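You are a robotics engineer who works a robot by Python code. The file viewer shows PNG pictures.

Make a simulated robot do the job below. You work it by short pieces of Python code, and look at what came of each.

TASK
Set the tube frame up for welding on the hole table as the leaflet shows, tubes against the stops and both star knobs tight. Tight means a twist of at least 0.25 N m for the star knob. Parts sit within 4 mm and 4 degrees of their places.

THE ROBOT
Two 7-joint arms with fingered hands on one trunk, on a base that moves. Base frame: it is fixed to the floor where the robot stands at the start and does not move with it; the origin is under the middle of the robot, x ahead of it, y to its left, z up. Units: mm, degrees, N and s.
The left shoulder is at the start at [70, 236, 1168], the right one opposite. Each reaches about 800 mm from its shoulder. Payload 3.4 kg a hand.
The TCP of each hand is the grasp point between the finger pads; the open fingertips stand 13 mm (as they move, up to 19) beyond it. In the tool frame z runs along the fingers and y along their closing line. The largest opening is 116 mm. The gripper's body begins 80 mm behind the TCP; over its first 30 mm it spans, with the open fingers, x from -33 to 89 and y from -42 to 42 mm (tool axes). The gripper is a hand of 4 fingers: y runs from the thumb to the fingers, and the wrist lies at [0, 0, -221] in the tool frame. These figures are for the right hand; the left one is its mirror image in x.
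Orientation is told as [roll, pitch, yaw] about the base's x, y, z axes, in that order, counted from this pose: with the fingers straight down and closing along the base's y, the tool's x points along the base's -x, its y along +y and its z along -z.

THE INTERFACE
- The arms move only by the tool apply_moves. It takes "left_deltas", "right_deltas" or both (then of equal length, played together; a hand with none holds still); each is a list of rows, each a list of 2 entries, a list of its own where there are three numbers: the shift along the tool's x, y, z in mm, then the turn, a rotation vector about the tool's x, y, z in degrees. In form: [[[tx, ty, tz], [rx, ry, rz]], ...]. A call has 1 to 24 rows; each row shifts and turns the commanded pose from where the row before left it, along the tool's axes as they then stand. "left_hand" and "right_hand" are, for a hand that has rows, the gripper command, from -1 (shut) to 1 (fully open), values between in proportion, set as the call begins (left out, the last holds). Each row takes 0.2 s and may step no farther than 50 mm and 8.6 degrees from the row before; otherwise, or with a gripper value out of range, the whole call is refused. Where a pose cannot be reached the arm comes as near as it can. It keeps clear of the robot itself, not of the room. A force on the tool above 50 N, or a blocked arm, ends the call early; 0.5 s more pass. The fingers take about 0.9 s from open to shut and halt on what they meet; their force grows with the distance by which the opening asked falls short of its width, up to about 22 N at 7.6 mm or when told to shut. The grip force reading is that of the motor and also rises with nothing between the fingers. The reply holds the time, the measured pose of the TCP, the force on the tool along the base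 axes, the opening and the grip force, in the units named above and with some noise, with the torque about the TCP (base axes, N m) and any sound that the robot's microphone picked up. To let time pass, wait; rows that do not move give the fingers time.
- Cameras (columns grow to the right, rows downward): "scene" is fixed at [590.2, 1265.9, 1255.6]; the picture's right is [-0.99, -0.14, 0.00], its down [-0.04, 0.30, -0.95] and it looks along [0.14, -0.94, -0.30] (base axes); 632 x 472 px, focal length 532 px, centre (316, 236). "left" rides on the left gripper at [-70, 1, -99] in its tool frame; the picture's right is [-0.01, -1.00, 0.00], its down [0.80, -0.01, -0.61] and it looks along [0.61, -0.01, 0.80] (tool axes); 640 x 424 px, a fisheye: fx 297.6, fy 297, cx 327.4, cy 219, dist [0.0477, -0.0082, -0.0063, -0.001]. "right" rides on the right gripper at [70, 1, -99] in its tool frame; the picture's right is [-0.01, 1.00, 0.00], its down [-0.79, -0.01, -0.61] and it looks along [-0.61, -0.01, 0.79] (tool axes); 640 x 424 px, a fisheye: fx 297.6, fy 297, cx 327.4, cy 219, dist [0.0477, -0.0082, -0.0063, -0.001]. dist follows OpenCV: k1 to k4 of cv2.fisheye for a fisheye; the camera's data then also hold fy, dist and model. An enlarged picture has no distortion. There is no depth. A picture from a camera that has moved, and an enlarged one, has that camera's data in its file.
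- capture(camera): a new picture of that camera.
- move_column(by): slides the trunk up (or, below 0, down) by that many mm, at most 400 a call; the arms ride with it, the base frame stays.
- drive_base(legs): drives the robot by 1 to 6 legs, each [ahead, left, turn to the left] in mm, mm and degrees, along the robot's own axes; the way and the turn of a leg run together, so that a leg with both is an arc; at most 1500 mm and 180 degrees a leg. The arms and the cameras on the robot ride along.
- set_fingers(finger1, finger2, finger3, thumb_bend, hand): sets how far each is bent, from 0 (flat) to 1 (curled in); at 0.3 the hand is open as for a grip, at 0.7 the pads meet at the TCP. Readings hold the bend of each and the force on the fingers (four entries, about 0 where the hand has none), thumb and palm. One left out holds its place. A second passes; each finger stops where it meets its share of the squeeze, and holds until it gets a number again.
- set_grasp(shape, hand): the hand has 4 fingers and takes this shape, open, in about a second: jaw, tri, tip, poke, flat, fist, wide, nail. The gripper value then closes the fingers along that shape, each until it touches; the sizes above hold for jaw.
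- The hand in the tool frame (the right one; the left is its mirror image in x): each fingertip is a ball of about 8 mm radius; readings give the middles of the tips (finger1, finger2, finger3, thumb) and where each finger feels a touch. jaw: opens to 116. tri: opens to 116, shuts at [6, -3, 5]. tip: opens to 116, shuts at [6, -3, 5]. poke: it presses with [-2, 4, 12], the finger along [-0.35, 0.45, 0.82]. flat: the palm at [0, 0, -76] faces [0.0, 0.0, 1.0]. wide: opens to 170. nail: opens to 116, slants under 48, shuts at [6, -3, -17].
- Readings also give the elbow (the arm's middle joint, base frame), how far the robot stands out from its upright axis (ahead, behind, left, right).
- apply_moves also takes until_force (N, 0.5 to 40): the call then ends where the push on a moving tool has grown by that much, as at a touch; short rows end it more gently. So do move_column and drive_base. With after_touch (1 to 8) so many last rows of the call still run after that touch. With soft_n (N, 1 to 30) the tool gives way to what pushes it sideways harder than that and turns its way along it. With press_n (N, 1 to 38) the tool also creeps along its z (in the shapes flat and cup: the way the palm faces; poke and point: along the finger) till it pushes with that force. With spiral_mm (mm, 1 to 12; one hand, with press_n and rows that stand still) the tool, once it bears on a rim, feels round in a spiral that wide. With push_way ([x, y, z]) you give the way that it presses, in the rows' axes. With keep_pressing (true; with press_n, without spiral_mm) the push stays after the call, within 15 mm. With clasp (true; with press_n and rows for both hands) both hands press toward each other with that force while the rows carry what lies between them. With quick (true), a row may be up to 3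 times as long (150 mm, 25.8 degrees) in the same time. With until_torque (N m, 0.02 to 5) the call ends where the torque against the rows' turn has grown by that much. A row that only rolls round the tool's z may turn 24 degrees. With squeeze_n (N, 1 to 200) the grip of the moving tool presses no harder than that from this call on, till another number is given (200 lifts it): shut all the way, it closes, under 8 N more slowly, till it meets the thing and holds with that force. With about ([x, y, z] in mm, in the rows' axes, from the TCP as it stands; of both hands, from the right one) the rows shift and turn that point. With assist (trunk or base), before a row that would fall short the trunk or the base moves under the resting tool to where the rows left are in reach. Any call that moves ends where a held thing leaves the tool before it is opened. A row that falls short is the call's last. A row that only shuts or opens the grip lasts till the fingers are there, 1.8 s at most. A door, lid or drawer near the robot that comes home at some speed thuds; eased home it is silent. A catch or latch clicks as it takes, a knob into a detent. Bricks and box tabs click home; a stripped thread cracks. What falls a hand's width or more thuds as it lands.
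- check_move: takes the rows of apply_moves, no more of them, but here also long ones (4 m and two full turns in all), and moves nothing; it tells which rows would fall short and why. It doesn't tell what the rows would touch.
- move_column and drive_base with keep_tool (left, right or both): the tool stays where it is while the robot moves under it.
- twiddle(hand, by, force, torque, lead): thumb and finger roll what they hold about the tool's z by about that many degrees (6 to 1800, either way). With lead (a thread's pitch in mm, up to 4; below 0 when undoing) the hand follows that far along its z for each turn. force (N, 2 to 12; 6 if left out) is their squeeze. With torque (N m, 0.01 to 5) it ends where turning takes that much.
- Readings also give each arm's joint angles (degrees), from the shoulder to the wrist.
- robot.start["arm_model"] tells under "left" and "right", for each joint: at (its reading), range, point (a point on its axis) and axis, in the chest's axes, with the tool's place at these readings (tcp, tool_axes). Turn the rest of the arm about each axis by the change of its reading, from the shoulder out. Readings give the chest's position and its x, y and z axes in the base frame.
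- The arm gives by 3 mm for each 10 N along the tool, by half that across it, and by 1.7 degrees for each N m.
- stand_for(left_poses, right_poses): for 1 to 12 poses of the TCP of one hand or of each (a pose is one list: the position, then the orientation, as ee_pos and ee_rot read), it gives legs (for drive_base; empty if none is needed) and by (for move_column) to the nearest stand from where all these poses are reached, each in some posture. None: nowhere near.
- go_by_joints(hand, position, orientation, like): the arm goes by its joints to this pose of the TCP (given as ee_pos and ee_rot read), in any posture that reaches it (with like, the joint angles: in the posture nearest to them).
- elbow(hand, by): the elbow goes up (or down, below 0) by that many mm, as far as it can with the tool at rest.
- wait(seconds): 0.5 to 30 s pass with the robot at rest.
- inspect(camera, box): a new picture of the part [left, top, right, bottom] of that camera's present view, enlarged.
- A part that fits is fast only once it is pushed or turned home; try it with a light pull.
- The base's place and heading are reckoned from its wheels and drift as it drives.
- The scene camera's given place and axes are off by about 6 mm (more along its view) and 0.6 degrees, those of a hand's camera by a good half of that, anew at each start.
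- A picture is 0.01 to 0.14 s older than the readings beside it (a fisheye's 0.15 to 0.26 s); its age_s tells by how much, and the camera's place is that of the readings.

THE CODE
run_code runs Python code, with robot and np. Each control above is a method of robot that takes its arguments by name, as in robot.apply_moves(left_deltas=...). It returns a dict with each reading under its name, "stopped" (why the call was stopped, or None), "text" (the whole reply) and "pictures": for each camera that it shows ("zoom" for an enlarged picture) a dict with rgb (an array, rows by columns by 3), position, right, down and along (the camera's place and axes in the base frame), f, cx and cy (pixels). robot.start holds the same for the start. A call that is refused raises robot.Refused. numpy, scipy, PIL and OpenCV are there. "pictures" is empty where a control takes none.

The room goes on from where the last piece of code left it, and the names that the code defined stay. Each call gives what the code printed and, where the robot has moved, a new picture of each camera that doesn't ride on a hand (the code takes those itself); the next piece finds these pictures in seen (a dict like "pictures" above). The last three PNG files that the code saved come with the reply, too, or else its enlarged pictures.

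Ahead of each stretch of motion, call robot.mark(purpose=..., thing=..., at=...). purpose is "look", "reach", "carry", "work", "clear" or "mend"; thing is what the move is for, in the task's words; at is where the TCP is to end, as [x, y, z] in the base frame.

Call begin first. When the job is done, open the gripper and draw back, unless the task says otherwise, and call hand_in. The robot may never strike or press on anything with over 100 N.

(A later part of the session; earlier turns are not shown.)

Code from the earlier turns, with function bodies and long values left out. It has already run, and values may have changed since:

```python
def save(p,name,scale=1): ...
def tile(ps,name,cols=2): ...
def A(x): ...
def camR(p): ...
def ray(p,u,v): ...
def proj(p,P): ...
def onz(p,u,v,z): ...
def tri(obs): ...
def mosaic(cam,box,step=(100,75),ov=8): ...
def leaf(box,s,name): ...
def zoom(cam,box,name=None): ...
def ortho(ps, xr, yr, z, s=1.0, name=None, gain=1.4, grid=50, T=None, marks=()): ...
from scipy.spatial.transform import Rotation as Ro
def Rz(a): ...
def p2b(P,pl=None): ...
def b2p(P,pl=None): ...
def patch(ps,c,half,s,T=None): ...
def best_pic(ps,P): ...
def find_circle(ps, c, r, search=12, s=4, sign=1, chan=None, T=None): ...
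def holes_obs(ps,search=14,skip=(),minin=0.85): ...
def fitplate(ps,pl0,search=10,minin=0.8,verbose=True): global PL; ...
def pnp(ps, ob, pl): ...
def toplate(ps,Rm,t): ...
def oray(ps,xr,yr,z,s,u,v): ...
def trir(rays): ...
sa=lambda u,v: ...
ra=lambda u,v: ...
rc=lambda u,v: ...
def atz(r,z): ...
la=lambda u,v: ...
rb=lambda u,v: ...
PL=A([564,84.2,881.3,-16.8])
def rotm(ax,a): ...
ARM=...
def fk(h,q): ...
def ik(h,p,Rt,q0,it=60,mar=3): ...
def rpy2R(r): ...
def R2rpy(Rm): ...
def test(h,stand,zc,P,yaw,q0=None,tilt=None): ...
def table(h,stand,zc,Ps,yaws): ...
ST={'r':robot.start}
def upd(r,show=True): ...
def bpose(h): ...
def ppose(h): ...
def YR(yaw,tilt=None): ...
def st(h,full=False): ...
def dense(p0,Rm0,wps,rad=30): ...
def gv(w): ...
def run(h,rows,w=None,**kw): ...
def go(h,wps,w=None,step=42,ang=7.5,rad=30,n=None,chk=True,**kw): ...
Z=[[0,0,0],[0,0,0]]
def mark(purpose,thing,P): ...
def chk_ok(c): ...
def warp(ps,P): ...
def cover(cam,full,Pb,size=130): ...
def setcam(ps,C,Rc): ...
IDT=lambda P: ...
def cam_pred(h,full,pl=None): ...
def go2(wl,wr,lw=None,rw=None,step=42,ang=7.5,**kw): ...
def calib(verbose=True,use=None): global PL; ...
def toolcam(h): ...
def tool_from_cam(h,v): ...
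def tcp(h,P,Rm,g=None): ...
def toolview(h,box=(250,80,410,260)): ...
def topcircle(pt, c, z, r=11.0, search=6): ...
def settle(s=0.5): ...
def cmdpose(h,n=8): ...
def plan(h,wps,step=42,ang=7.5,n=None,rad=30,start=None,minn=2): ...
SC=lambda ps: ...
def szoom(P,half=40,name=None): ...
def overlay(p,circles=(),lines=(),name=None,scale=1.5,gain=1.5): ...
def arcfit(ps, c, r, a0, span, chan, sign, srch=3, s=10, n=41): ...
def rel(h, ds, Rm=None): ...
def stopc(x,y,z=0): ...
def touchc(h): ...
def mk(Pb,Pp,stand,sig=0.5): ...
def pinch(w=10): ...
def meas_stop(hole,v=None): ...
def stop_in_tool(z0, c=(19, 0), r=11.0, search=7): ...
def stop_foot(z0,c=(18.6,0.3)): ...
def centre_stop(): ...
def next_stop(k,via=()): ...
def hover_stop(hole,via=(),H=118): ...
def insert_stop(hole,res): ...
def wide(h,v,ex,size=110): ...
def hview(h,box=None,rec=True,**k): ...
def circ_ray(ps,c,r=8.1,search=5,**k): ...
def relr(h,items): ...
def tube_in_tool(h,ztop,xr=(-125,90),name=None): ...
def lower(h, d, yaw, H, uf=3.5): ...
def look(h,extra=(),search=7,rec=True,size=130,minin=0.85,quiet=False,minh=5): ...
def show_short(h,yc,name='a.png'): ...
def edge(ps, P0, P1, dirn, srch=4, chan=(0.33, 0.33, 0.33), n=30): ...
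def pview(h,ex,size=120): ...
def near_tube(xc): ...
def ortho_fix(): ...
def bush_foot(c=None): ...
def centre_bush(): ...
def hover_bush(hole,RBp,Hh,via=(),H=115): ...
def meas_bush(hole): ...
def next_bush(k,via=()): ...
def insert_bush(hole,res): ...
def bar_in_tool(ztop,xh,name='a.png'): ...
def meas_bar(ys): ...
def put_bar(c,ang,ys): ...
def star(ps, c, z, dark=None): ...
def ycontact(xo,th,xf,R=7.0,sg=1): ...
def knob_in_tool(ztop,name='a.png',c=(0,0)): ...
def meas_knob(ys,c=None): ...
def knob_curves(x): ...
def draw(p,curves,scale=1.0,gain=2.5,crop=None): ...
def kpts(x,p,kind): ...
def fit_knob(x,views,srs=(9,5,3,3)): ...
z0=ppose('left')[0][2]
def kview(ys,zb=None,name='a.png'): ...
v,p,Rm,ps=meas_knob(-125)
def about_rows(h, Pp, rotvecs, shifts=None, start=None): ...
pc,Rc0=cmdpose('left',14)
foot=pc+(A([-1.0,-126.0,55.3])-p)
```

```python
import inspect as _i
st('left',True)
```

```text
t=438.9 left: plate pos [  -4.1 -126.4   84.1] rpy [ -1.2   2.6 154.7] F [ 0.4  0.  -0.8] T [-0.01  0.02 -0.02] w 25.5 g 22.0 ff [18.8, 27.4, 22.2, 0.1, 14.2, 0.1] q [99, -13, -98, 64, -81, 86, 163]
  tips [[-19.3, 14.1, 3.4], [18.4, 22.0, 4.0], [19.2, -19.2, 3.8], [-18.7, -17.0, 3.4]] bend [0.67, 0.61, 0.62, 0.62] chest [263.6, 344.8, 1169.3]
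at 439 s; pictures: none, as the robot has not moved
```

```python
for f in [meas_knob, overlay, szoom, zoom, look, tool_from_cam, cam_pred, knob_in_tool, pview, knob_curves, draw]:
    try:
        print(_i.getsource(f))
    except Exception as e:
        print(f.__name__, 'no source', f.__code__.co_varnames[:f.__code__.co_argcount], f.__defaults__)
kview(-125,55.3,'c.png')
print(meas_knob(-125))
```

```text
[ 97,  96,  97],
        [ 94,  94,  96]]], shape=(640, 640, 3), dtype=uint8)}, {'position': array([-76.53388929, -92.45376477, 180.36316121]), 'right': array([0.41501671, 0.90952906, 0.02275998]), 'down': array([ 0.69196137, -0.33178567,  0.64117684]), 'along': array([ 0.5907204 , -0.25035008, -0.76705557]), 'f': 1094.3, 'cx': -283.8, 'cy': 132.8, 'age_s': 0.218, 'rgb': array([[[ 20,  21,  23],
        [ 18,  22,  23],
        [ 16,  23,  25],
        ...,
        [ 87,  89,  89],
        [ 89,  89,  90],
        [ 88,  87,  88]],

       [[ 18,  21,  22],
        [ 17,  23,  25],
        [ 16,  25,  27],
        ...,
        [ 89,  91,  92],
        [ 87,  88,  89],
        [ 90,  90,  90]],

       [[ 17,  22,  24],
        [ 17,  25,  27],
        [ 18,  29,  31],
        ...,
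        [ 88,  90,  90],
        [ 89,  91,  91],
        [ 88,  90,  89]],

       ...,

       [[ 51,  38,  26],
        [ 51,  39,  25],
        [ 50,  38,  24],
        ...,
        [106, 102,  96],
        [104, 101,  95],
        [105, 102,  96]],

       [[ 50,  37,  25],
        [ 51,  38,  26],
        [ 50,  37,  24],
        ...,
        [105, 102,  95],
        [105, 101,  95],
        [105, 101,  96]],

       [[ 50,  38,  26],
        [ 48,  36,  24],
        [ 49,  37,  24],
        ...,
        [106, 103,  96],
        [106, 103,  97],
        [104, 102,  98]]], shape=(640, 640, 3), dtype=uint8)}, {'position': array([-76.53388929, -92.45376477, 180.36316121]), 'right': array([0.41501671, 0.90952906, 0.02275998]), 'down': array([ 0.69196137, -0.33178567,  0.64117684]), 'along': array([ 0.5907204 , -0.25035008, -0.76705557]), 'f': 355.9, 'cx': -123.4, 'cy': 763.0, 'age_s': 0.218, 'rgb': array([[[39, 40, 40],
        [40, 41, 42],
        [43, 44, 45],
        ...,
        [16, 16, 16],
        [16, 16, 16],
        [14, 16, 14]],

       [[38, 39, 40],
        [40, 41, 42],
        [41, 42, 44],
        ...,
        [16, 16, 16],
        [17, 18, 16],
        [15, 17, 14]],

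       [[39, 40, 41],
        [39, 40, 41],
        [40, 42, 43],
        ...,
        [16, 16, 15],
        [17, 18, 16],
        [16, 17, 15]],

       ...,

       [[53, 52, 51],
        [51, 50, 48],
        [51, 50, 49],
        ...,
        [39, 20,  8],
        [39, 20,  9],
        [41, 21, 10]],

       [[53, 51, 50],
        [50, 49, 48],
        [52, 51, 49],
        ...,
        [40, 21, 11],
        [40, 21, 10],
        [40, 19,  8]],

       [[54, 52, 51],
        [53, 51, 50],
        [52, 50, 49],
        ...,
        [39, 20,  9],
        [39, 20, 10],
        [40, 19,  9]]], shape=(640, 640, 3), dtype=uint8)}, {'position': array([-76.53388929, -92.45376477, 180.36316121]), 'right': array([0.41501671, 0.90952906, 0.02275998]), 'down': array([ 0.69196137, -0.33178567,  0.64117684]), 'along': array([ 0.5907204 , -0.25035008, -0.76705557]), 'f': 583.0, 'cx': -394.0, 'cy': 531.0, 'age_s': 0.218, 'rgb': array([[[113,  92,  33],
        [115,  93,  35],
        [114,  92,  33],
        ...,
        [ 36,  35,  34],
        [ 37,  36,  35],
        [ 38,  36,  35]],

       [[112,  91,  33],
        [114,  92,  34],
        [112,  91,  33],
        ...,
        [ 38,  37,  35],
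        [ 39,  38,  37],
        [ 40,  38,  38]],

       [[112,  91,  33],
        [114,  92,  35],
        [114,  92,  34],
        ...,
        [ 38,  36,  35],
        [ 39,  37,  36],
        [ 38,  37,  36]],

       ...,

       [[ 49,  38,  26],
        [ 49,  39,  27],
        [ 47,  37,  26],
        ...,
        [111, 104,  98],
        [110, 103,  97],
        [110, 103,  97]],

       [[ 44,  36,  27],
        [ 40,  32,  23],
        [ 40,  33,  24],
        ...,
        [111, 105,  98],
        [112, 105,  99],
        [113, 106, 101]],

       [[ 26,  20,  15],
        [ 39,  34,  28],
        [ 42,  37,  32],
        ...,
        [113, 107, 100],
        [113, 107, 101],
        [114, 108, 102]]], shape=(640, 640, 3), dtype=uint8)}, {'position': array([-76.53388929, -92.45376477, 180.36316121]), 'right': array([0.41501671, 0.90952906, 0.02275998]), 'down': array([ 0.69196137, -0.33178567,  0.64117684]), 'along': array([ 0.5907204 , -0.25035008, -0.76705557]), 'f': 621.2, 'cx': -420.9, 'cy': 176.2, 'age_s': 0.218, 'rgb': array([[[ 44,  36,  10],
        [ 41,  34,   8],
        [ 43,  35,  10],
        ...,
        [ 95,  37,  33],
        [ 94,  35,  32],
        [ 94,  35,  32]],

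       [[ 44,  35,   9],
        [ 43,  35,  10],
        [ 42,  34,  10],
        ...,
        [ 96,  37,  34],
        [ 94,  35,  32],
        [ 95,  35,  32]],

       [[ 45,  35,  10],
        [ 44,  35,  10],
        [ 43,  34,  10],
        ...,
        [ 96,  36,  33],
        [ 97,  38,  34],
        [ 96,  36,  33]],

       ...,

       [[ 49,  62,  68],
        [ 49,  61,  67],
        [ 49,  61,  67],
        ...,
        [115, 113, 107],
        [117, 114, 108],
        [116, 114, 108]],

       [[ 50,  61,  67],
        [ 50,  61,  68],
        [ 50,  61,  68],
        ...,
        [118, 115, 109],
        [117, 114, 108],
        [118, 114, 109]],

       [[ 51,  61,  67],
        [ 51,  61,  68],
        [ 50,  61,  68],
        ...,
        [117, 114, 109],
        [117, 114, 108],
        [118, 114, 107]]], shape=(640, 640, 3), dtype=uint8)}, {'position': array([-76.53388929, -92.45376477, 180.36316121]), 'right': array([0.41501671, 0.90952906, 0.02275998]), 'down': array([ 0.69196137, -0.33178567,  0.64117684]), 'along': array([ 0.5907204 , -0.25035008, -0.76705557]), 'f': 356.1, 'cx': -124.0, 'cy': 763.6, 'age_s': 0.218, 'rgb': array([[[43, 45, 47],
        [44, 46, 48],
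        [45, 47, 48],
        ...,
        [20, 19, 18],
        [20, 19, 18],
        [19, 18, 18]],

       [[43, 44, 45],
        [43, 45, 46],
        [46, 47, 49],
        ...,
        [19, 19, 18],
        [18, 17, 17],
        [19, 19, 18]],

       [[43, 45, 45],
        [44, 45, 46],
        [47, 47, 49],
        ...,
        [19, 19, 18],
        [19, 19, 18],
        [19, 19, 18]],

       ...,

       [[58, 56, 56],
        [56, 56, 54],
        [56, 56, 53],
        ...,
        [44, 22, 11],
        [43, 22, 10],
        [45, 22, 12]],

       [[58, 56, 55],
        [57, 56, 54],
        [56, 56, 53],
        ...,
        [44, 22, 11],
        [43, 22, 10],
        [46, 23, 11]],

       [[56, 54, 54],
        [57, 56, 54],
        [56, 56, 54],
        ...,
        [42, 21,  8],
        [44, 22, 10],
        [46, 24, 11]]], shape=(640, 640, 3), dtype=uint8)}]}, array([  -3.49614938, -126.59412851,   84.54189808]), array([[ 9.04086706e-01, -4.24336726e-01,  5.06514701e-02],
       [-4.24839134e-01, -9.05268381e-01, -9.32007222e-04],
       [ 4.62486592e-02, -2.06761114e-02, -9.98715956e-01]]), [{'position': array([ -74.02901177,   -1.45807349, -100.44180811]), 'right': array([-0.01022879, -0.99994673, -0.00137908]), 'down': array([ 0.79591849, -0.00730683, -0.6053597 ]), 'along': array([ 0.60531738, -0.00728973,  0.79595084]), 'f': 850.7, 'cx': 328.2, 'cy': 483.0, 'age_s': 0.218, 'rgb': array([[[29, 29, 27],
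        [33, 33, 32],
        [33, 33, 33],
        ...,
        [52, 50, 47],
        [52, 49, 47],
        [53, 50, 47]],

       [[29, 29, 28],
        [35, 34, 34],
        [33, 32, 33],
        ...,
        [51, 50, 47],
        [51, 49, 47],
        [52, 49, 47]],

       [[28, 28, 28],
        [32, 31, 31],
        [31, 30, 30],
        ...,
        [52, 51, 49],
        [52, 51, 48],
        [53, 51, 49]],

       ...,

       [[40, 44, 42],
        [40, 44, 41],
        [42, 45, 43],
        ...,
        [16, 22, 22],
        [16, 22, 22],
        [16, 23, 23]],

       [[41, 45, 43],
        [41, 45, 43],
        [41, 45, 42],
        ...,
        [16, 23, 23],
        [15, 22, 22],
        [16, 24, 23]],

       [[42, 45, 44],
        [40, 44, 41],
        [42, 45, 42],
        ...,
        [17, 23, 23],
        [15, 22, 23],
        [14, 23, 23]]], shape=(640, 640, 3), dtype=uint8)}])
at 439 s; pictures: c.png, a.png, b.png
```

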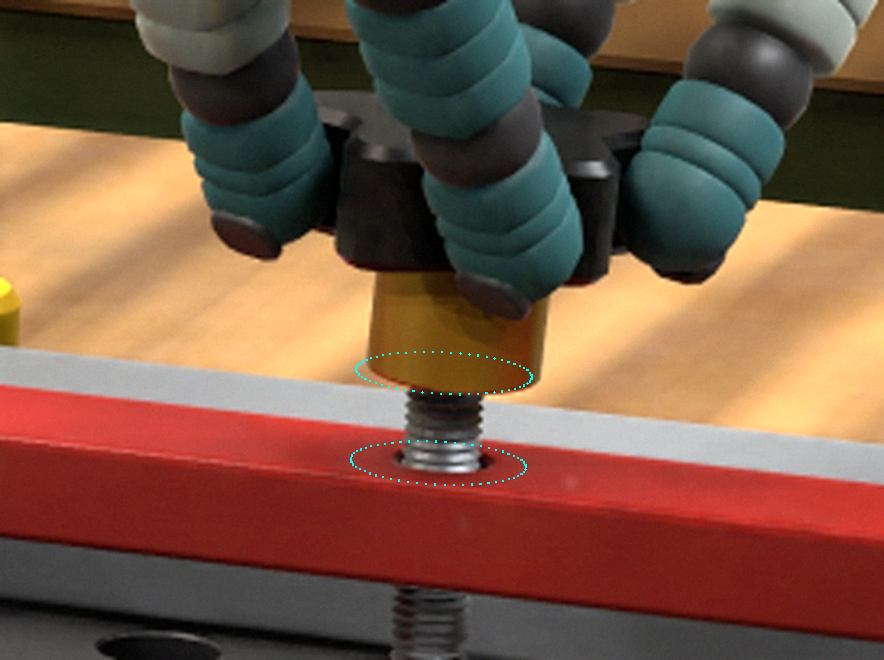

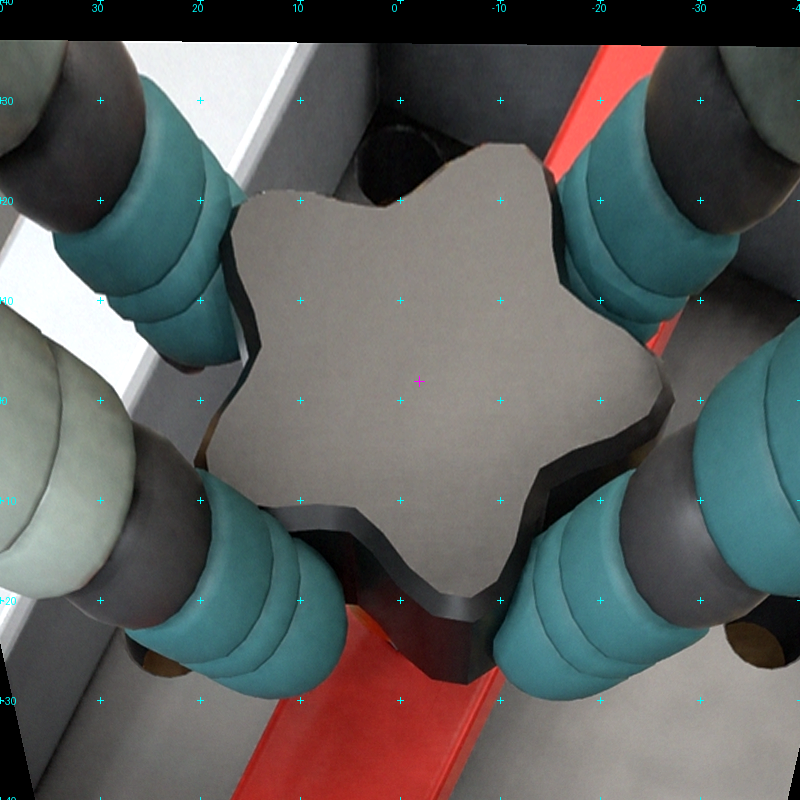

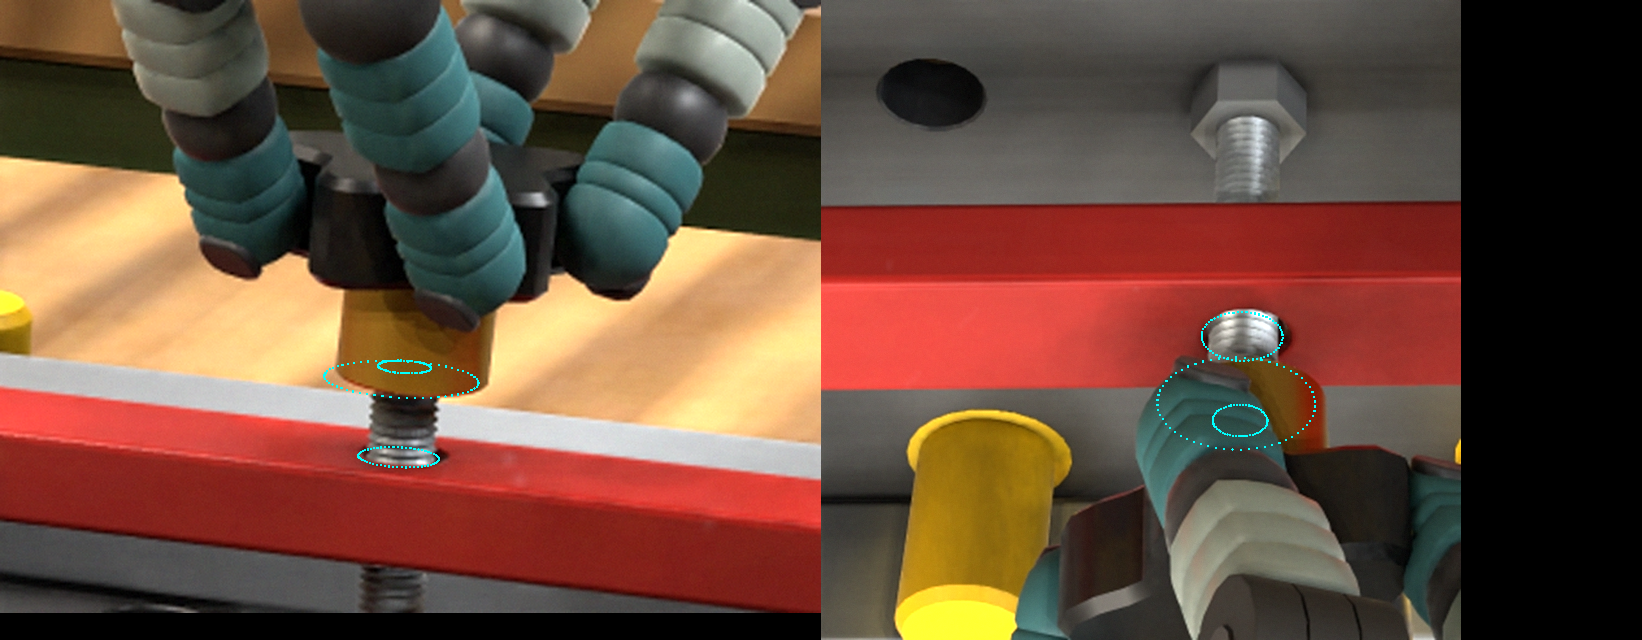

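```python
pc,Rc=cmdpose('left',14)
foot=pc+Rc@A([0.3,-1.0,29])
print(pc.round(2),R2rpy(Rc).round(2),foot.round(2))
rots=[[0,0,0],[0,0,0],[0,0,0]]+[[0,0,-4]]+[[0,0,-8]]*20
sh=[[1.1,0,0]]+[[0,0,0]]*23
rows=about_rows('left',foot,rots,sh,start=(pc,Rc))
c=robot.check_move(left_deltas=rows); print(c['text'][:300])
mark('work','star knob',[0,-125,83])
r=upd(robot.apply_moves(left_deltas=rows,press_n=3,until_torque=0.2))
print(r['text'][:900]); st('left',True)
settle(0.5); st('left')
_=kview(-125,54.5,'c.png')
```

```text
[  -4.4  -125.21   83.97] [ -1.2    2.59 155.09] [  -2.27 -124.43   55.04]
every row is in reach
left fingertips at the last pose, as now bent (base frame): [[556.0, -23.0, 961.0], [525.0, 0.0, 962.0], [508.0, -38.0, 963.0], [543.0, -51.0, 962.0]]
t: 444.3
left_ee_pos: [535.1, -28.3, 959.6]
left_ee_rot: [-1.0, 2.7, -24.8]
left_force: [1.4, -2.6, 1.9]
left_torque: [-0.03, -0.12, 0.04]
left_width: 24.8
left_grasp_force: 21.3
left_shape: jaw
left_bend: [0.68, 0.61, 0.62, 0.62]
left_finger forces: [15.9, 29.7, 20.3, 0.0, 14.2, 0.0]
left_fingertips: [[-19.4, 11.5, 3.0], [18.4, 22.1, 3.1], [19.2, -19.2, 3.8], [-19.0, -15.4, 2.9]]
left_touch: [[-14.5, 12.6, 1.1], [17.3, 16.3, 2.3], [18.5, -16.3, 4.3], [-17.1, -10.7, 2.7]]
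left_joint angles: [93.6, -10.9, -92.1, 61.7, -83.0, 88.1, -4.6]
left_elbow: [622.2, 267.8, 1185.0]
right_ee_pos: [461.5, -243.6, 1032.6]
right_ee_rot: [-0.1, -0.1, 74.6]
right_force: [0.0, 0.4, -1.0]
right_torque: [0.03, 0.0, 0.0]
right_width: 39.1
right_grasp_force: 0.0
right_shape: jaw
right_bend: [0.57, 0.57, 0.57, 0.56]
right_finger forces: [0.0, 0.1, 0.1, 0.1, 0.0, 0.0]
right_fingertips: [[18.9, 26.8, 4.6], [-18.8
t=444.3 left: plate pos [   1.8 -123.2   77.7] rpy [-1.   2.7 -9.2] F [ 2.  -2.1  1.9] T [ 0.   -0.12  0.04] w 24.8 g 21.3 ff [15.9, 29.7, 20.3, 0.0, 14.2, 0.0] q [94, -11, -92, 62, -83, 88, -5]
  tips [[-19.4, 11.5, 3.0], [18.4, 22.1, 3.1], [19.2, -19.2, 3.8], [-19.0, -15.4, 2.9]] bend [0.68, 0.61, 0.62, 0.62] chest [263.9, 344.6, 1169.4]
t=444.8 left: plate pos [   1.7 -123.3   77.6] rpy [-1.   2.7 -9.2] F [ 2.2 -2.4  2.2] T [ 0.03 -0.14  0.04] w 24.8 g 21.8 ff [16.1, 29.7, 21.0, 0.0, 14.0, 0.1] q [94, -11, -92, 62, -83, 88, -5]
at 445 s; pictures: scene, c.png
```

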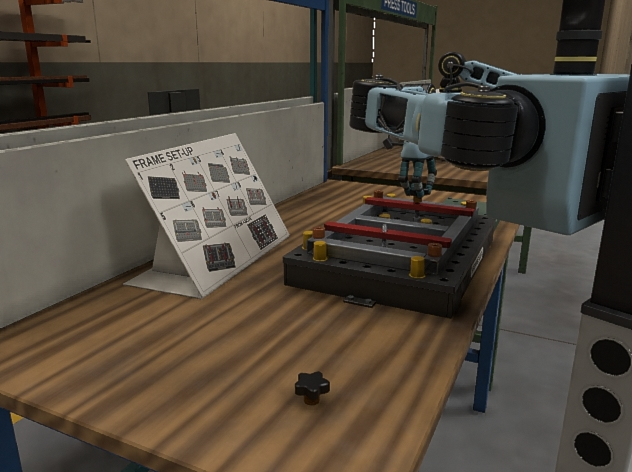

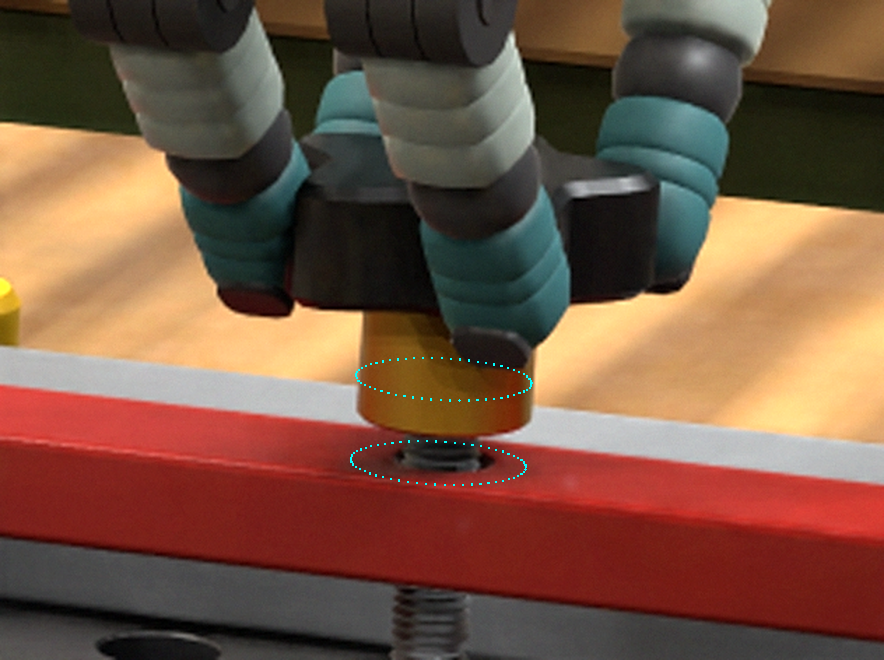

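```python
def hubz(ys,name='c.png',z0=50):
    # height of the hub's lower front edge from the scene zoom
    p=szoom([0,ys,55],15); im=p['rgb'].astype(float)
    return p
p0=szoom([0,-125,55],15)
print({k:(v if k!='rgb' else v.shape) for k,v in p0.items()})
pc,Rc=cmdpose('left',14); print(pc.round(2),R2rpy(Rc).round(2))
foot=A([-1.0,-124.6,50])
rows=about_rows('left',foot,[[0,0,-8]]*20,None,start=(pc,Rc))
c=robot.check_move(left_deltas=rows); print(c['text'][:200])
r=upd(robot.apply_moves(left_deltas=rows,press_n=3,until_torque=0.2))
print(r['stopped'], r['text'][-400:]); st('left',True)
settle(0.5); st('left')
p1=szoom([0,-125,55],15)
from PIL import Image
Image.fromarray(np.clip(np.hstack([p0['rgb'],p1['rgb']])*2.0,0,255).astype(np.uint8)).save('c.png')
```

```text
{'position': array([-330.02654408, 1134.9825721 ,  377.07010161]), 'right': array([-0.90013215, -0.43559791,  0.00265792]), 'down': array([-0.1377783 ,  0.27877702, -0.95038102]), 'along': array([ 0.41329072, -0.85582207, -0.31095375]), 'f': 8373.3, 'cx': -1288.8, 'cy': 818.1, 'age_s': 0.121, 'rgb': (472, 632, 3)}
[-2.0000e-02 -1.2349e+02  7.7490e+01] [-1.2   2.52 -8.9 ]
every row is in reach
left fingertips at the last pose, as now bent (base frame): [[512.0, -41.0, 955.0], [549.0, -54.0, 957.0], [552.0, -12.0, 957.0], [514.0, -13.0, 956.0]]
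None .1, 56.5, -70.5, 83.5, -93.6, 106.6, 3.9]
right_elbow: [179.6, -153.7, 1169.5]
left joints allow a turn about the tool's z of: [0.0, -330.0]
trunk travel left (down, up): [-676.0, 264.0]
robot x, y, heading: [266.8, 348.1, -37.8]
stands out: [589.0, 263.0, 298.0, 519.0]
chest position: [262.6, 347.4, 1168.9]
chest axes: [[0.7908, -0.6121, -0.0018], [0.6121, 0.7908, 0.0016], [0.0005, -0.0024, 1.0]]
t=449.4 left: plate pos [  -1.3 -125.2   77.8] rpy [  -1.2    2.4 -169.3] F [-2.4  1.5  3.2] T [-0.1   0.    0.03] w 25.3 g 21.5 ff [15.1, 29.8, 21.5, 0.1, 13.2, 0.1] q [93, -14, -92, 60, -88, 91, -163]
  tips [[-18.5, 11.0, 2.8], [18.4, 22.1, 3.1], [19.0, -18.6, 2.8], [-17.7, -15.0, 2.4]] bend [0.69, 0.6, 0.63, 0.63] chest [262.6, 347.4, 1168.9]
t=449.9 left: plate pos [  -1.3 -125.2   77.8] rpy [  -1.3    2.4 -169.3] F [-2.9  2.1  3.8] T [-0.09  0.    0.04] w 25.3 g 22.0 ff [15.1, 29.8, 21.6, 0.0, 13.1, 0.0] q [93, -14, -92, 60, -88, 91, -163]
at 450 s; pictures: scene, c.png
```

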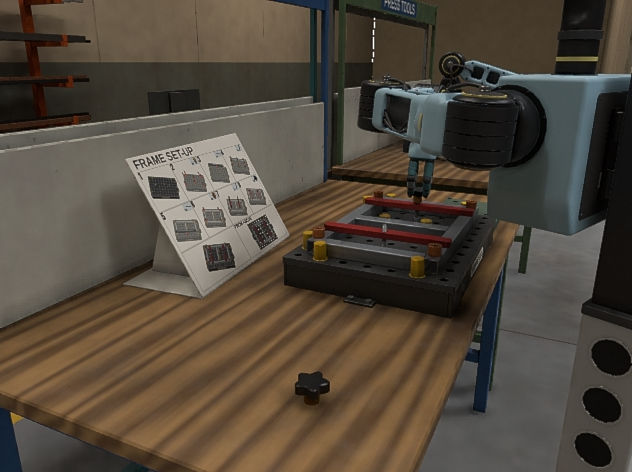

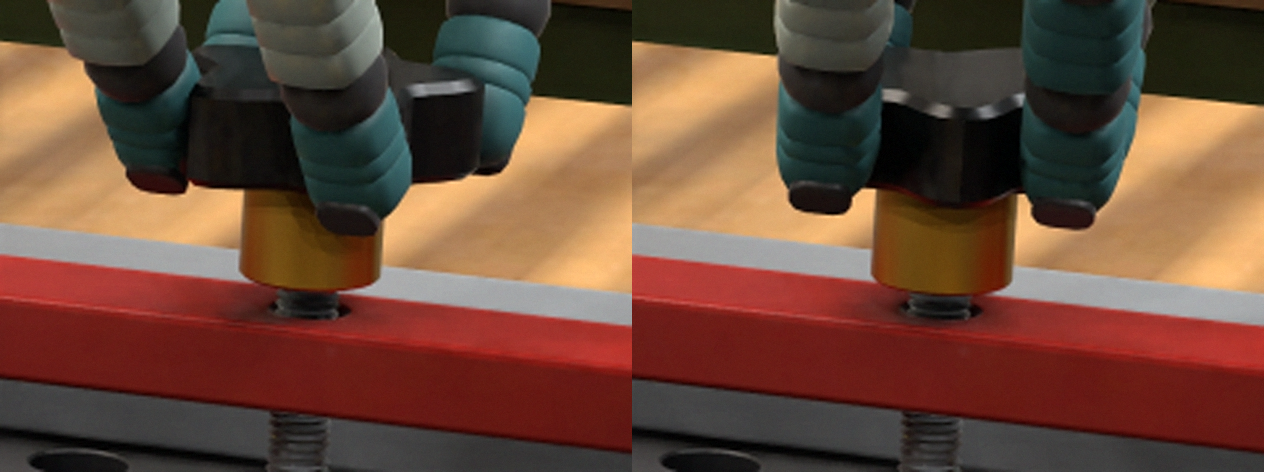

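```python
def rolls(total,dz=0.0,mx=23.5):
    n=int(np.ceil(abs(total)/mx)); return [[[0,0,round(dz/n,3)],[0,0,round(total/n,3)]] for i in range(n)]
def row_to(p,Rm,p2,R2):
    return [(Rm.T@(A(p2)-p)).round(3).tolist(),Ro.from_matrix(Rm.T@R2).as_rotvec(degrees=True).round(3).tolist()]
pc,Rc=cmdpose('left',14); y0=R2rpy(Rc)[2]; print(pc.round(2),R2rpy(Rc).round(2))
AX=A([-1.0,-124.6]); zc=79.3
r2=row_to(pc,Rc,[AX[0],AX[1],zc],YR(y0+7))
back=[Z,r2]+rolls(-(324-7))
print(r2, len(back))
c=robot.check_move(left_deltas=back); print(c['text'][:200])
assert chk_ok(c)
mark('work','star knob',[AX[0],AX[1],zc])
r=upd(robot.apply_moves(left_deltas=back,left_hand=gv(52))); print(r['stopped']); st('left',True)
_=kview(-125,49.5,'c.png')
```

```text
[  -0.98 -126.07   75.47] [  -1.17    2.61 -168.94]
[[0.437, -1.525, -3.786], [-1.005, -2.678, -6.972]] 16
every row is in reach
left fingertips at the last pose, as now bent (base frame): [[510.0, -25.0, 959.0], [532.0, -58.0, 958.0], [559.0, -27.0, 958.0], [528.0, -6.0, 959.0]]
None
t=454.6 left: plate pos [ 1.000e-01 -1.246e+02  7.790e+01] rpy [ -0.2  -0.2 154.9] F [0.5 0.1 1.3] T [ 0.01 -0.01  0.02] w 52.2 g 0.1 ff [0.1, 0.0, 0.0, 0.0, 0.0, 0.1] q [98, -13, -98, 62, -79, 86, 160]
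  tips [[-19.4, 34.4, 4.5], [19.0, 34.1, 4.8], [19.7, -34.4, 3.0], [-18.4, -33.5, 4.5]] bend [0.52, 0.52, 0.52, 0.52] chest [266.2, 346.5, 1169.2]
at 455 s; pictures: scene, c.png
```

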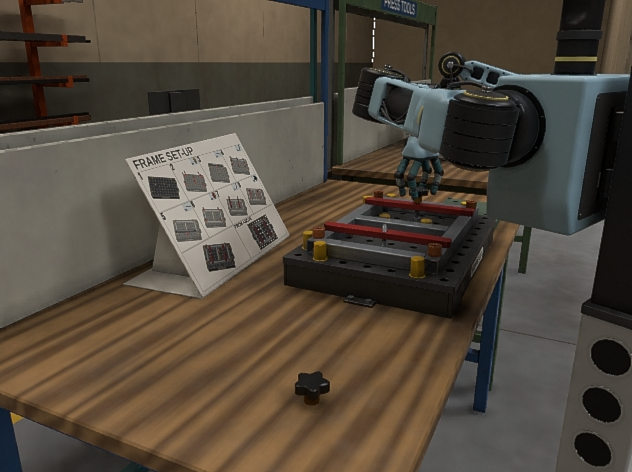

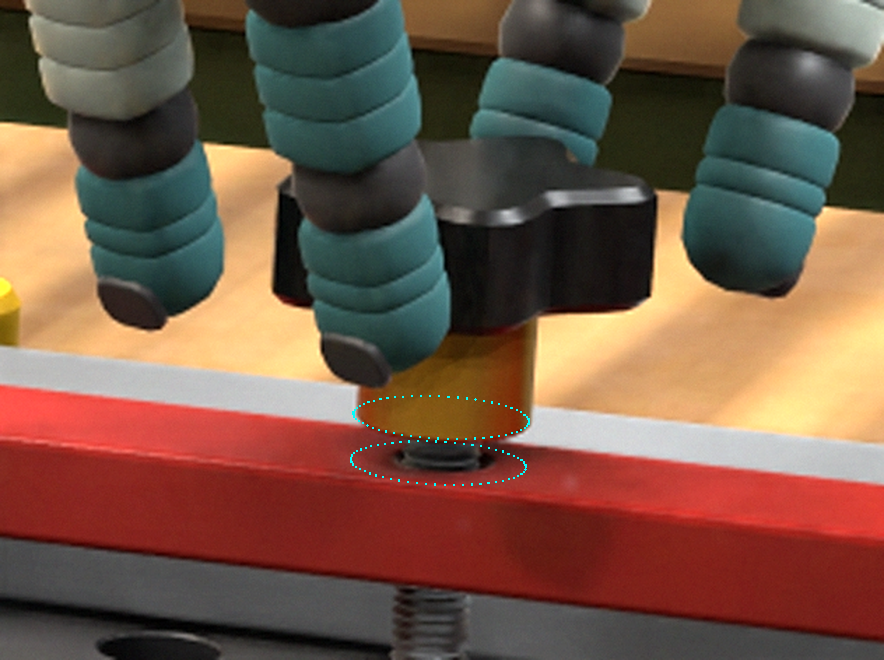

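```python
try:
    k=knob_in_tool(-3.0); print(np.round(k[:6],2) if not isinstance(k,tuple) else np.round(k[0],2))
except Exception as e: print('err',e)
print(cmdpose('left',14)[0].round(2))
```

```text
knob [-4.78  1.44 23.5   2.61  5.73 -0.55] 1.32
[-4.78  1.44 23.5   2.61  5.73 -0.55]
[  -1.03 -124.69   79.38]
at 455 s; pictures: scene, a.png
```

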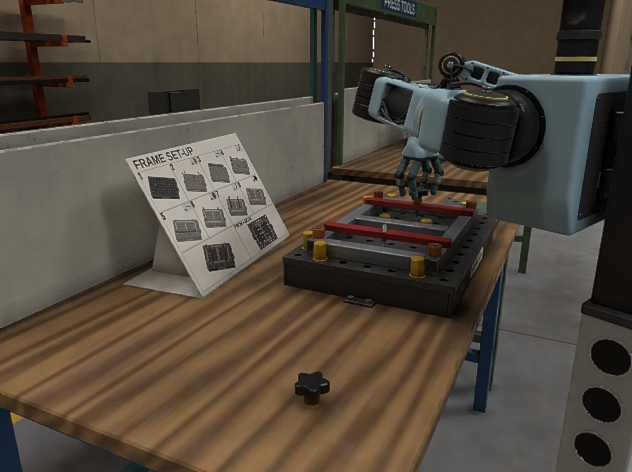

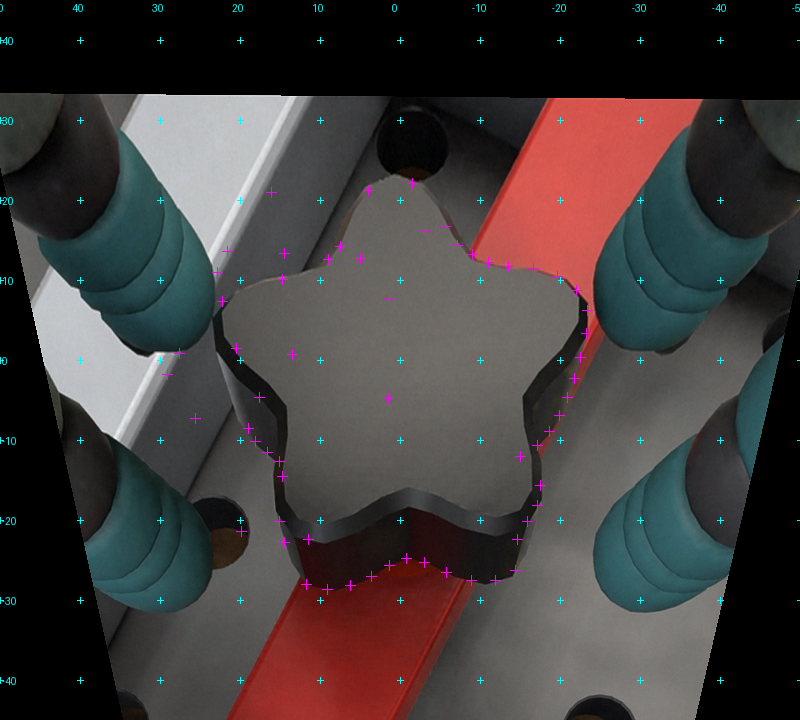

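```python
def stroke(h='left',ang=324,wc=8,tq=0.2,mx=23.5):
    rows=[Z]+rolls(ang,1.5*ang/360,mx)
    r=upd(robot.apply_moves(**{h+'_deltas':rows,h+'_hand':gv(wc)},until_torque=tq)); print('turn',r['stopped']); st(h,True); return r
def unwind(h='left',ang=324,wo=52):
    rows=[Z]+rolls(-ang)
    r=upd(robot.apply_moves(**{h+'_deltas':rows,h+'_hand':gv(wo)})); print('back',r['stopped']); st(h); return r
r=stroke()
_=kview(-125,48.15,'c.png')
```

```text
turn None
t=458.8 left: plate pos [-1.000e-01 -1.245e+02  7.710e+01] rpy [   0.    -0.2 -168.9] F [-0.3 -0.1 -0.2] T [ 0.   -0.01  0.05] w 26.0 g 21.9 ff [21.6, 12.7, 14.5, 0.1, 24.4, 0.0] q [93, -12, -91, 62, -87, 90, -163]
  tips [[-18.6, 21.4, 3.7], [19.1, 12.5, 1.9], [18.7, -12.2, 1.7], [-18.9, -20.7, 4.0]] bend [0.62, 0.68, 0.68, 0.6] chest [266.4, 346.0, 1169.1]
at 459 s; pictures: scene, c.png
```

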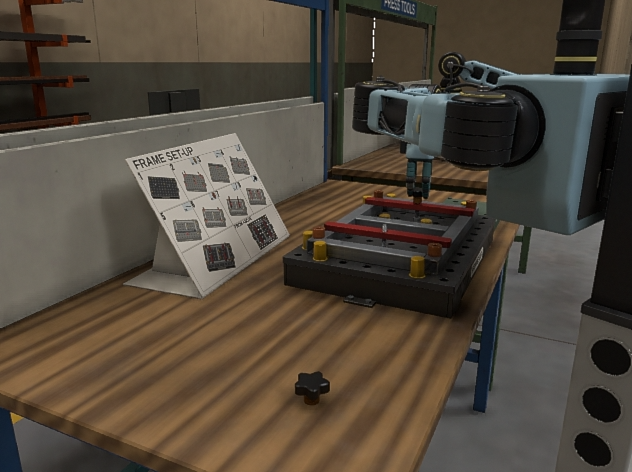

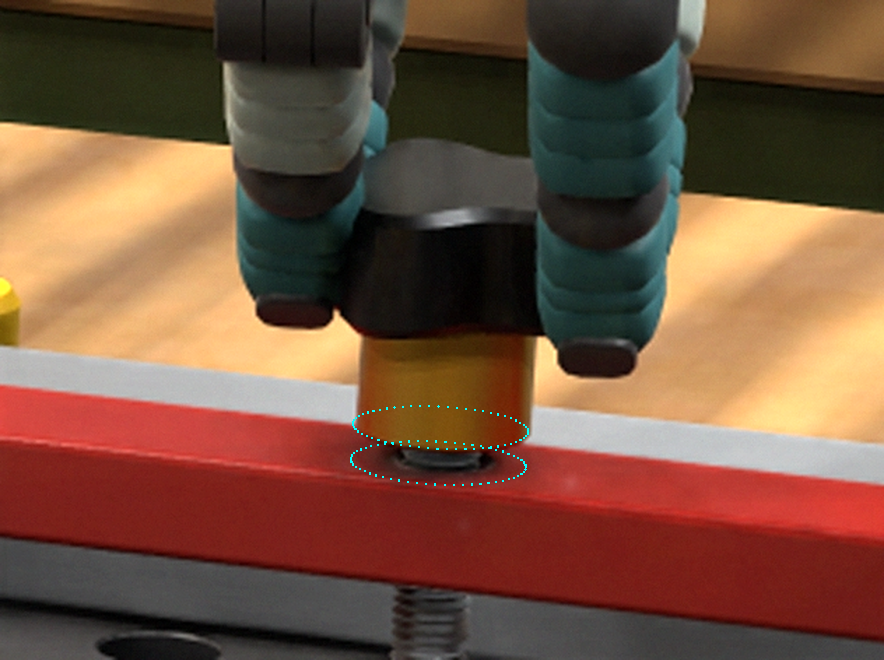

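```python
for i in range(3):
    r=unwind()
    if r['stopped']: break
    r=stroke()
    if r['stopped']: break
_=kview(-125,44.1,'c.png')
```

```text
back None
t=463.3 left: plate pos [  -0.5 -124.8   78.1] rpy [-1.000e-01 -1.000e-01  1.548e+02] F [-1.  -1.3  0.4] T [ 0.04 -0.02 -0.04] w 52.4 g 0.1 ff [0.0, 0.1, 0.0, 0.0, 0.0, 0.0] q [98, -12, -98, 62, -78, 85, 160]
turn None
t=467.5 left: plate pos [  -0.5 -124.1   74.8] rpy [   0.     0.2 -169. ] F [ 0.8  0.5 -0.3] T [ 0.05 -0.05  0.05] w 24.1 g 16.4 ff [13.7, 17.4, 18.5, 0.1, 10.2, 0.1] q [93, -12, -91, 62, -87, 90, -162]
  tips [[-19.3, 11.6, 2.0], [18.5, 20.5, 3.1], [19.1, -21.0, 4.4], [-19.2, -11.6, 1.1]] bend [0.69, 0.61, 0.61, 0.64] chest [263.8, 346.2, 1170.4]
back None
t=472.1 left: plate pos [  -1.2 -124.2   77.4] rpy [-1.000e-01 -2.000e-01  1.551e+02] F [ 0.  -0.8  0.9] T [ 0.   -0.01  0.  ] w 52.5 g 0.1 ff [0.0, 0.0, 0.0, 0.0, 0.1, 0.0] q [98, -12, -98, 62, -78, 85, 161]
turn None
t=476.3 left: plate pos [  -1.2 -124.2   75.1] rpy [   0.    -0.4 -168.9] F [ 0.2 -0.3 -0.3] T [-0.05  0.05  0.04] w 26.4 g 21.9 ff [22.2, 14.2, 14.3, 0.0, 23.4, 0.0] q [92, -12, -91, 62, -87, 89, -163]
  tips [[-18.7, 21.3, 3.8], [19.2, 12.0, 2.3], [19.7, -12.1, 2.5], [-18.9, -21.2, 4.3]] bend [0.61, 0.68, 0.68, 0.6] chest [263.3, 346.5, 1170.5]
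back None
t=480.8 left: plate pos [  -1.1 -124.    75.3] rpy [-3.00e-01 -1.00e-01  1.55e+02] F [ 0.2 -0.6  0.5] T [-0.02 -0.04  0.  ] w 52.1 g 0.1 ff [0.0, 0.1, 0.0, 0.0, 0.1, 0.0] q [97, -12, -97, 62, -80, 86, 161]
STOPPED: stopped in row 14 (left hand): the torque grew by the amount asked; the commanded pose is now the measured one
turn stopped in row 14 (left hand): the torque grew by the amount asked; the commanded pose is now the measured one
t=484.7 left: plate pos [  -0.2 -125.3   73.5] rpy [  -0.4    0.5 -102.6] F [ 1.  -0.3  0.4] T [ 0.07 -0.03 -0.73] w 23.8 g 21.6 ff [25.8, 20.8, 20.7, 0.0, 16.2, 0.0] q [93, -13, -92, 61, -86, 90, -97]
  tips [[-19.6, 8.7, 0.3], [19.9, 23.4, 3.9], [19.1, -18.2, 3.7], [-18.7, -14.0, 2.1]] bend [0.7, 0.6, 0.63, 0.63] chest [265.4, 346.2, 1168.2]
at 485 s; pictures: scene, c.png
```

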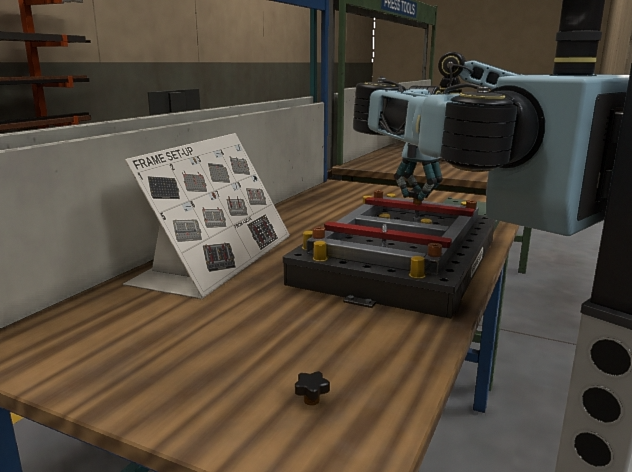

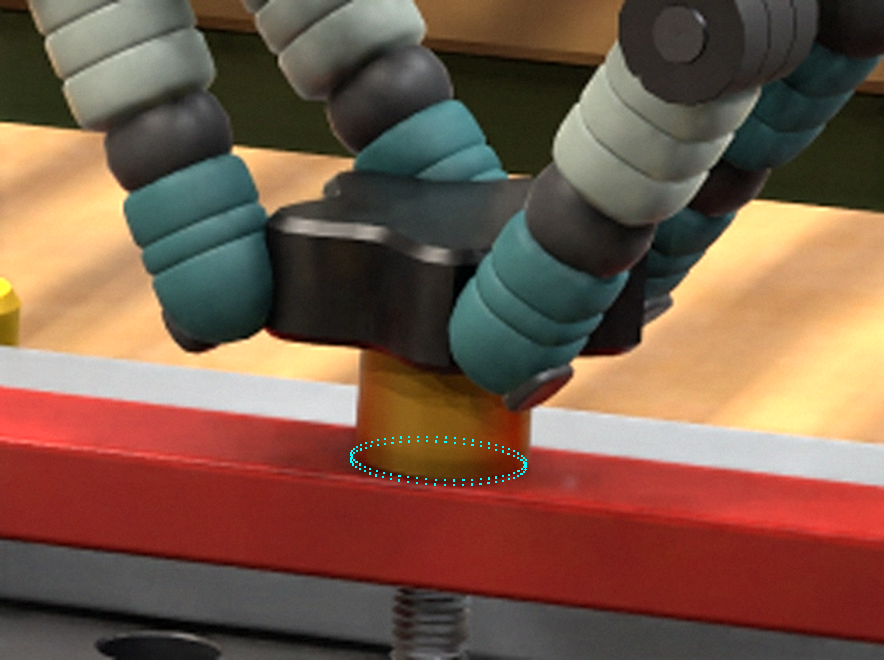

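```python
t=r['text']; print(t[:260]); print([l for l in t.split('\n') if 'sound' in l.lower() or 'heard' in l.lower() or 'crack' in l.lower()]); print([k for k in r.keys()])
Cc,Rc_=toolcam('left'); ps=setcam([zoom('left',[200,60,450,290])],Cc,Rc_)
_=ortho(ps,(-45,45),(-50,50),-2.0,8,'a.png',gain=2.0,grid=10)
```

```text
t: 484.7
left_ee_pos: [532.6, -29.8, 955.4]
left_ee_rot: [-0.4, 0.5, -118.2]
left_force: [0.9, -0.6, 0.4]
left_torque: [0.06, -0.05, -0.73]
left_width: 23.8
left_grasp_force: 21.6
left_shape: jaw
left_bend: [0.7, 0.6, 0.63, 0.63]
left_finger forces: [25.8, 20.
[]
['stopped', 'text', 't', 'left_ee_pos', 'left_ee_rot', 'left_force', 'left_torque', 'left_width', 'left_grasp_force', 'left_shape', 'left_bend', 'left_finger forces', 'left_fingertips', 'left_touch', 'left_joint angles', 'left_elbow', 'right_ee_pos', 'right_ee_rot', 'right_force', 'right_torque', 'right_width', 'right_grasp_force', 'right_shape', 'right_bend', 'right_finger forces', 'right_fingertips', 'right_joint angles', 'right_elbow', "left joints allow a turn about the tool's z of", 'trunk travel left (down, up)', 'robot x, y, heading', 'stands out', 'chest position', 'chest axes', 'stopped in row 14 (left hand)', 'pictures']
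at 485 s; pictures: a.png
```

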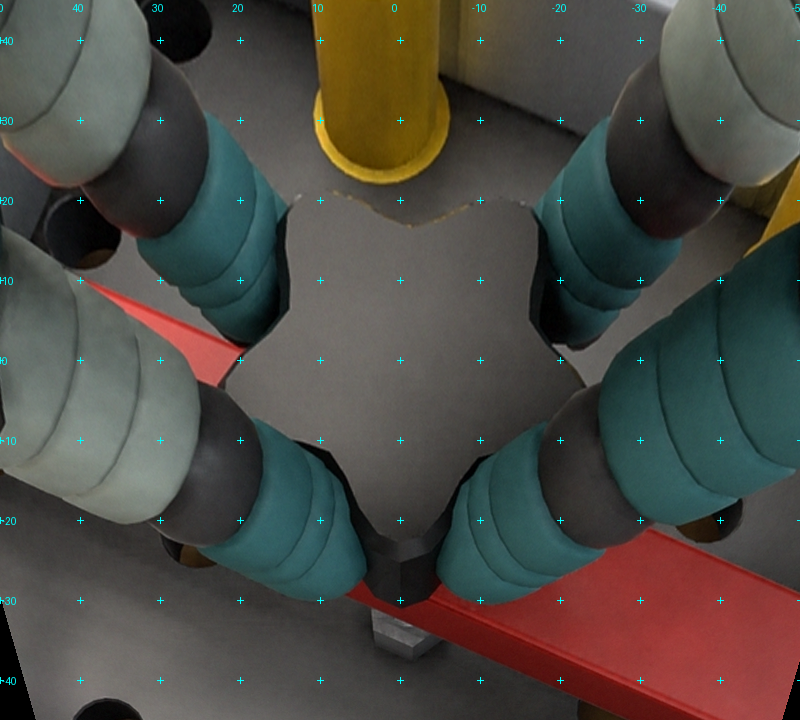

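```python
r=settle(0.5); st('left',True); print(r['left_touch'])
pc,Rc=cmdpose('left',14); print(pc.round(2),R2rpy(Rc).round(2))
```

```text
t=485.2 left: plate pos [  -0.2 -125.2   73.5] rpy [  -0.4    0.5 -102.1] F [-0.2 -1.5  0.2] T [ 0.04 -0.07 -0.69] w 23.9 g 21.5 ff [26.0, 20.2, 19.7, 0.0, 16.4, 0.1] q [93, -12, -92, 61, -86, 90, -96]
  tips [[-18.9, 10.6, 0.9], [19.9, 23.4, 3.9], [19.1, -18.2, 3.7], [-18.7, -14.0, 2.1]] bend [0.7, 0.6, 0.62, 0.63] chest [265.2, 346.1, 1168.2]
[[-14.5, 11.6, -2.8], [16.3, 17.7, 4.2], [17.4, -14.4, 4.3], [-19.5, -8.2, 2.1]]
[  -1.38 -124.49   73.42] [  -0.25    0.18 -100.94]
at 485 s; pictures: scene
```

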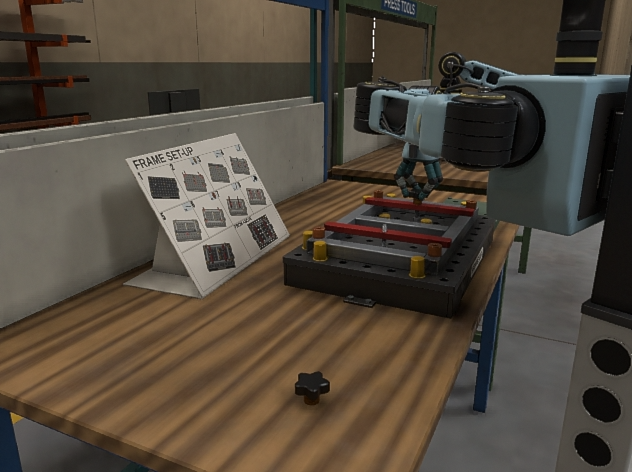

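```python
rows=[[[0,0,0],[0,0,1.5]]]*20
r=upd(robot.apply_moves(left_deltas=rows,until_torque=1.2)); print(r['stopped']); st('left',True)
r=settle(0.5); st('left',True)
Cc,Rc_=toolcam('left'); ps=setcam([zoom('left',[200,60,450,290])],Cc,Rc_)
_=ortho(ps,(-45,45),(-50,50),-2.0,8,'a.png',gain=2.0,grid=10)
```

```text
None
t=491.3 left: plate pos [   0.2 -126.4   73.4] rpy [  -0.3    0.3 -129.1] F [ 2.2 -3.8 -1.3] T [ 0.15 -0.09  1.01] w 22.2 g 22.3 ff [17.4, 18.8, 23.0, 0.0, 23.7, 0.0] q [93, -12, -92, 61, -87, 90, -123]
  tips [[-20.1, 14.0, 2.7], [19.4, 17.5, 3.2], [19.1, -23.0, 3.6], [-19.1, -10.8, 0.7]] bend [0.67, 0.64, 0.59, 0.66] chest [264.7, 345.2, 1166.4]
t=491.8 left: plate pos [ 1.000e-01 -1.265e+02  7.350e+01] rpy [  -0.4    0.4 -129.2] F [ 1.9 -4.2  0.8] T [ 0.11 -0.02  1.02] w 21.6 g 22.3 ff [17.5, 18.7, 23.2, 0.1, 23.5, 0.1] q [93, -13, -92, 61, -87, 90, -123]
  tips [[-20.1, 14.0, 2.7], [19.4, 17.5, 3.2], [19.1, -23.0, 3.6], [-19.1, -9.0, 1.6]] bend [0.67, 0.64, 0.59, 0.66] chest [264.7, 345.2, 1166.4]
at 492 s; pictures: scene, a.png
```

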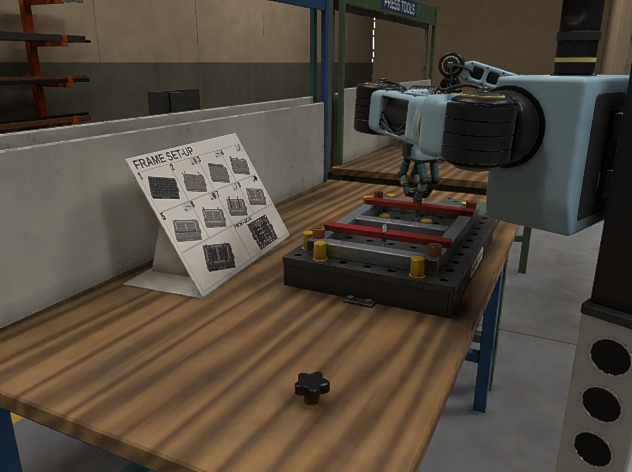

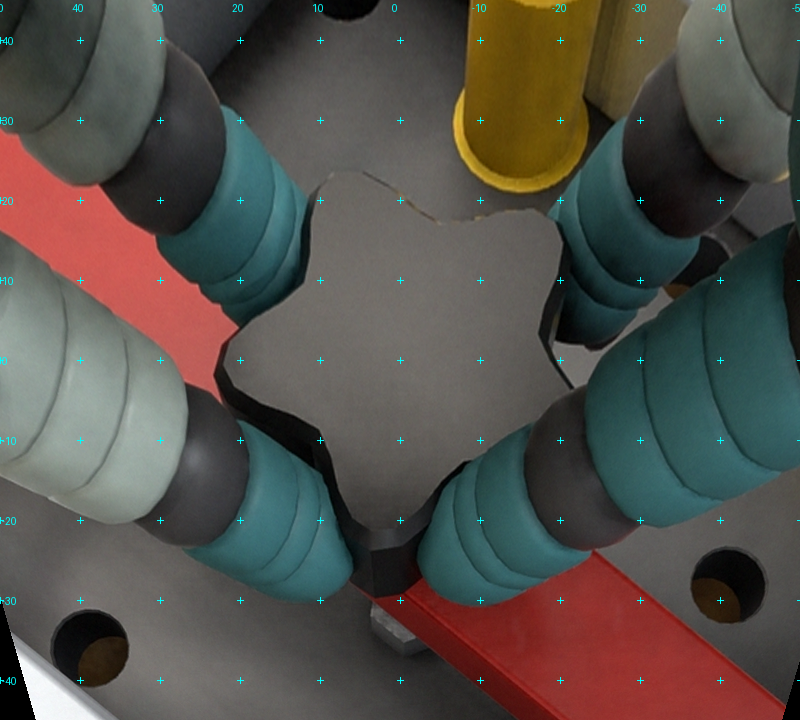

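```python
print(np.round(ARM['left']['range']).tolist())
cp=b2p([266.8,348.1,0]); stand=[cp[0],cp[1],-37.8-PL[3]]; print(stand)
for zc in (1168,1230,1300):
    print('chest',zc)
    table('left',stand,zc,[[-54.6,576.3,-33.5],[-54.6,576.3,60],[-30,350,130],[0,125,110],[0,125,75]],[15.8,87.8])
pc,Rc=cmdpose('left',14)
for yw in (15.8,51.8,87.8):
    rows=plan('left',[([pc[0],pc[1],135],YR(-125),25),([-30,300,135],YR(-125+(yw+125)*0.65)),([-54.6,576.3,70],YR(yw),60),([-54.6,576.3,-33.5],YR(yw))],start=(pc,Rc))
    big=[]; 
    print(yw,len(rows))
```

```text
Traceback (most recent call last):
  File "code117", line 1, in <module>
    print(np.round(ARM['left']['range']).tolist())
                   ~~~~~~~~~~~^^^^^^^^^
KeyError: 'range'
at 492 s; pictures: none, as the robot has not moved
```

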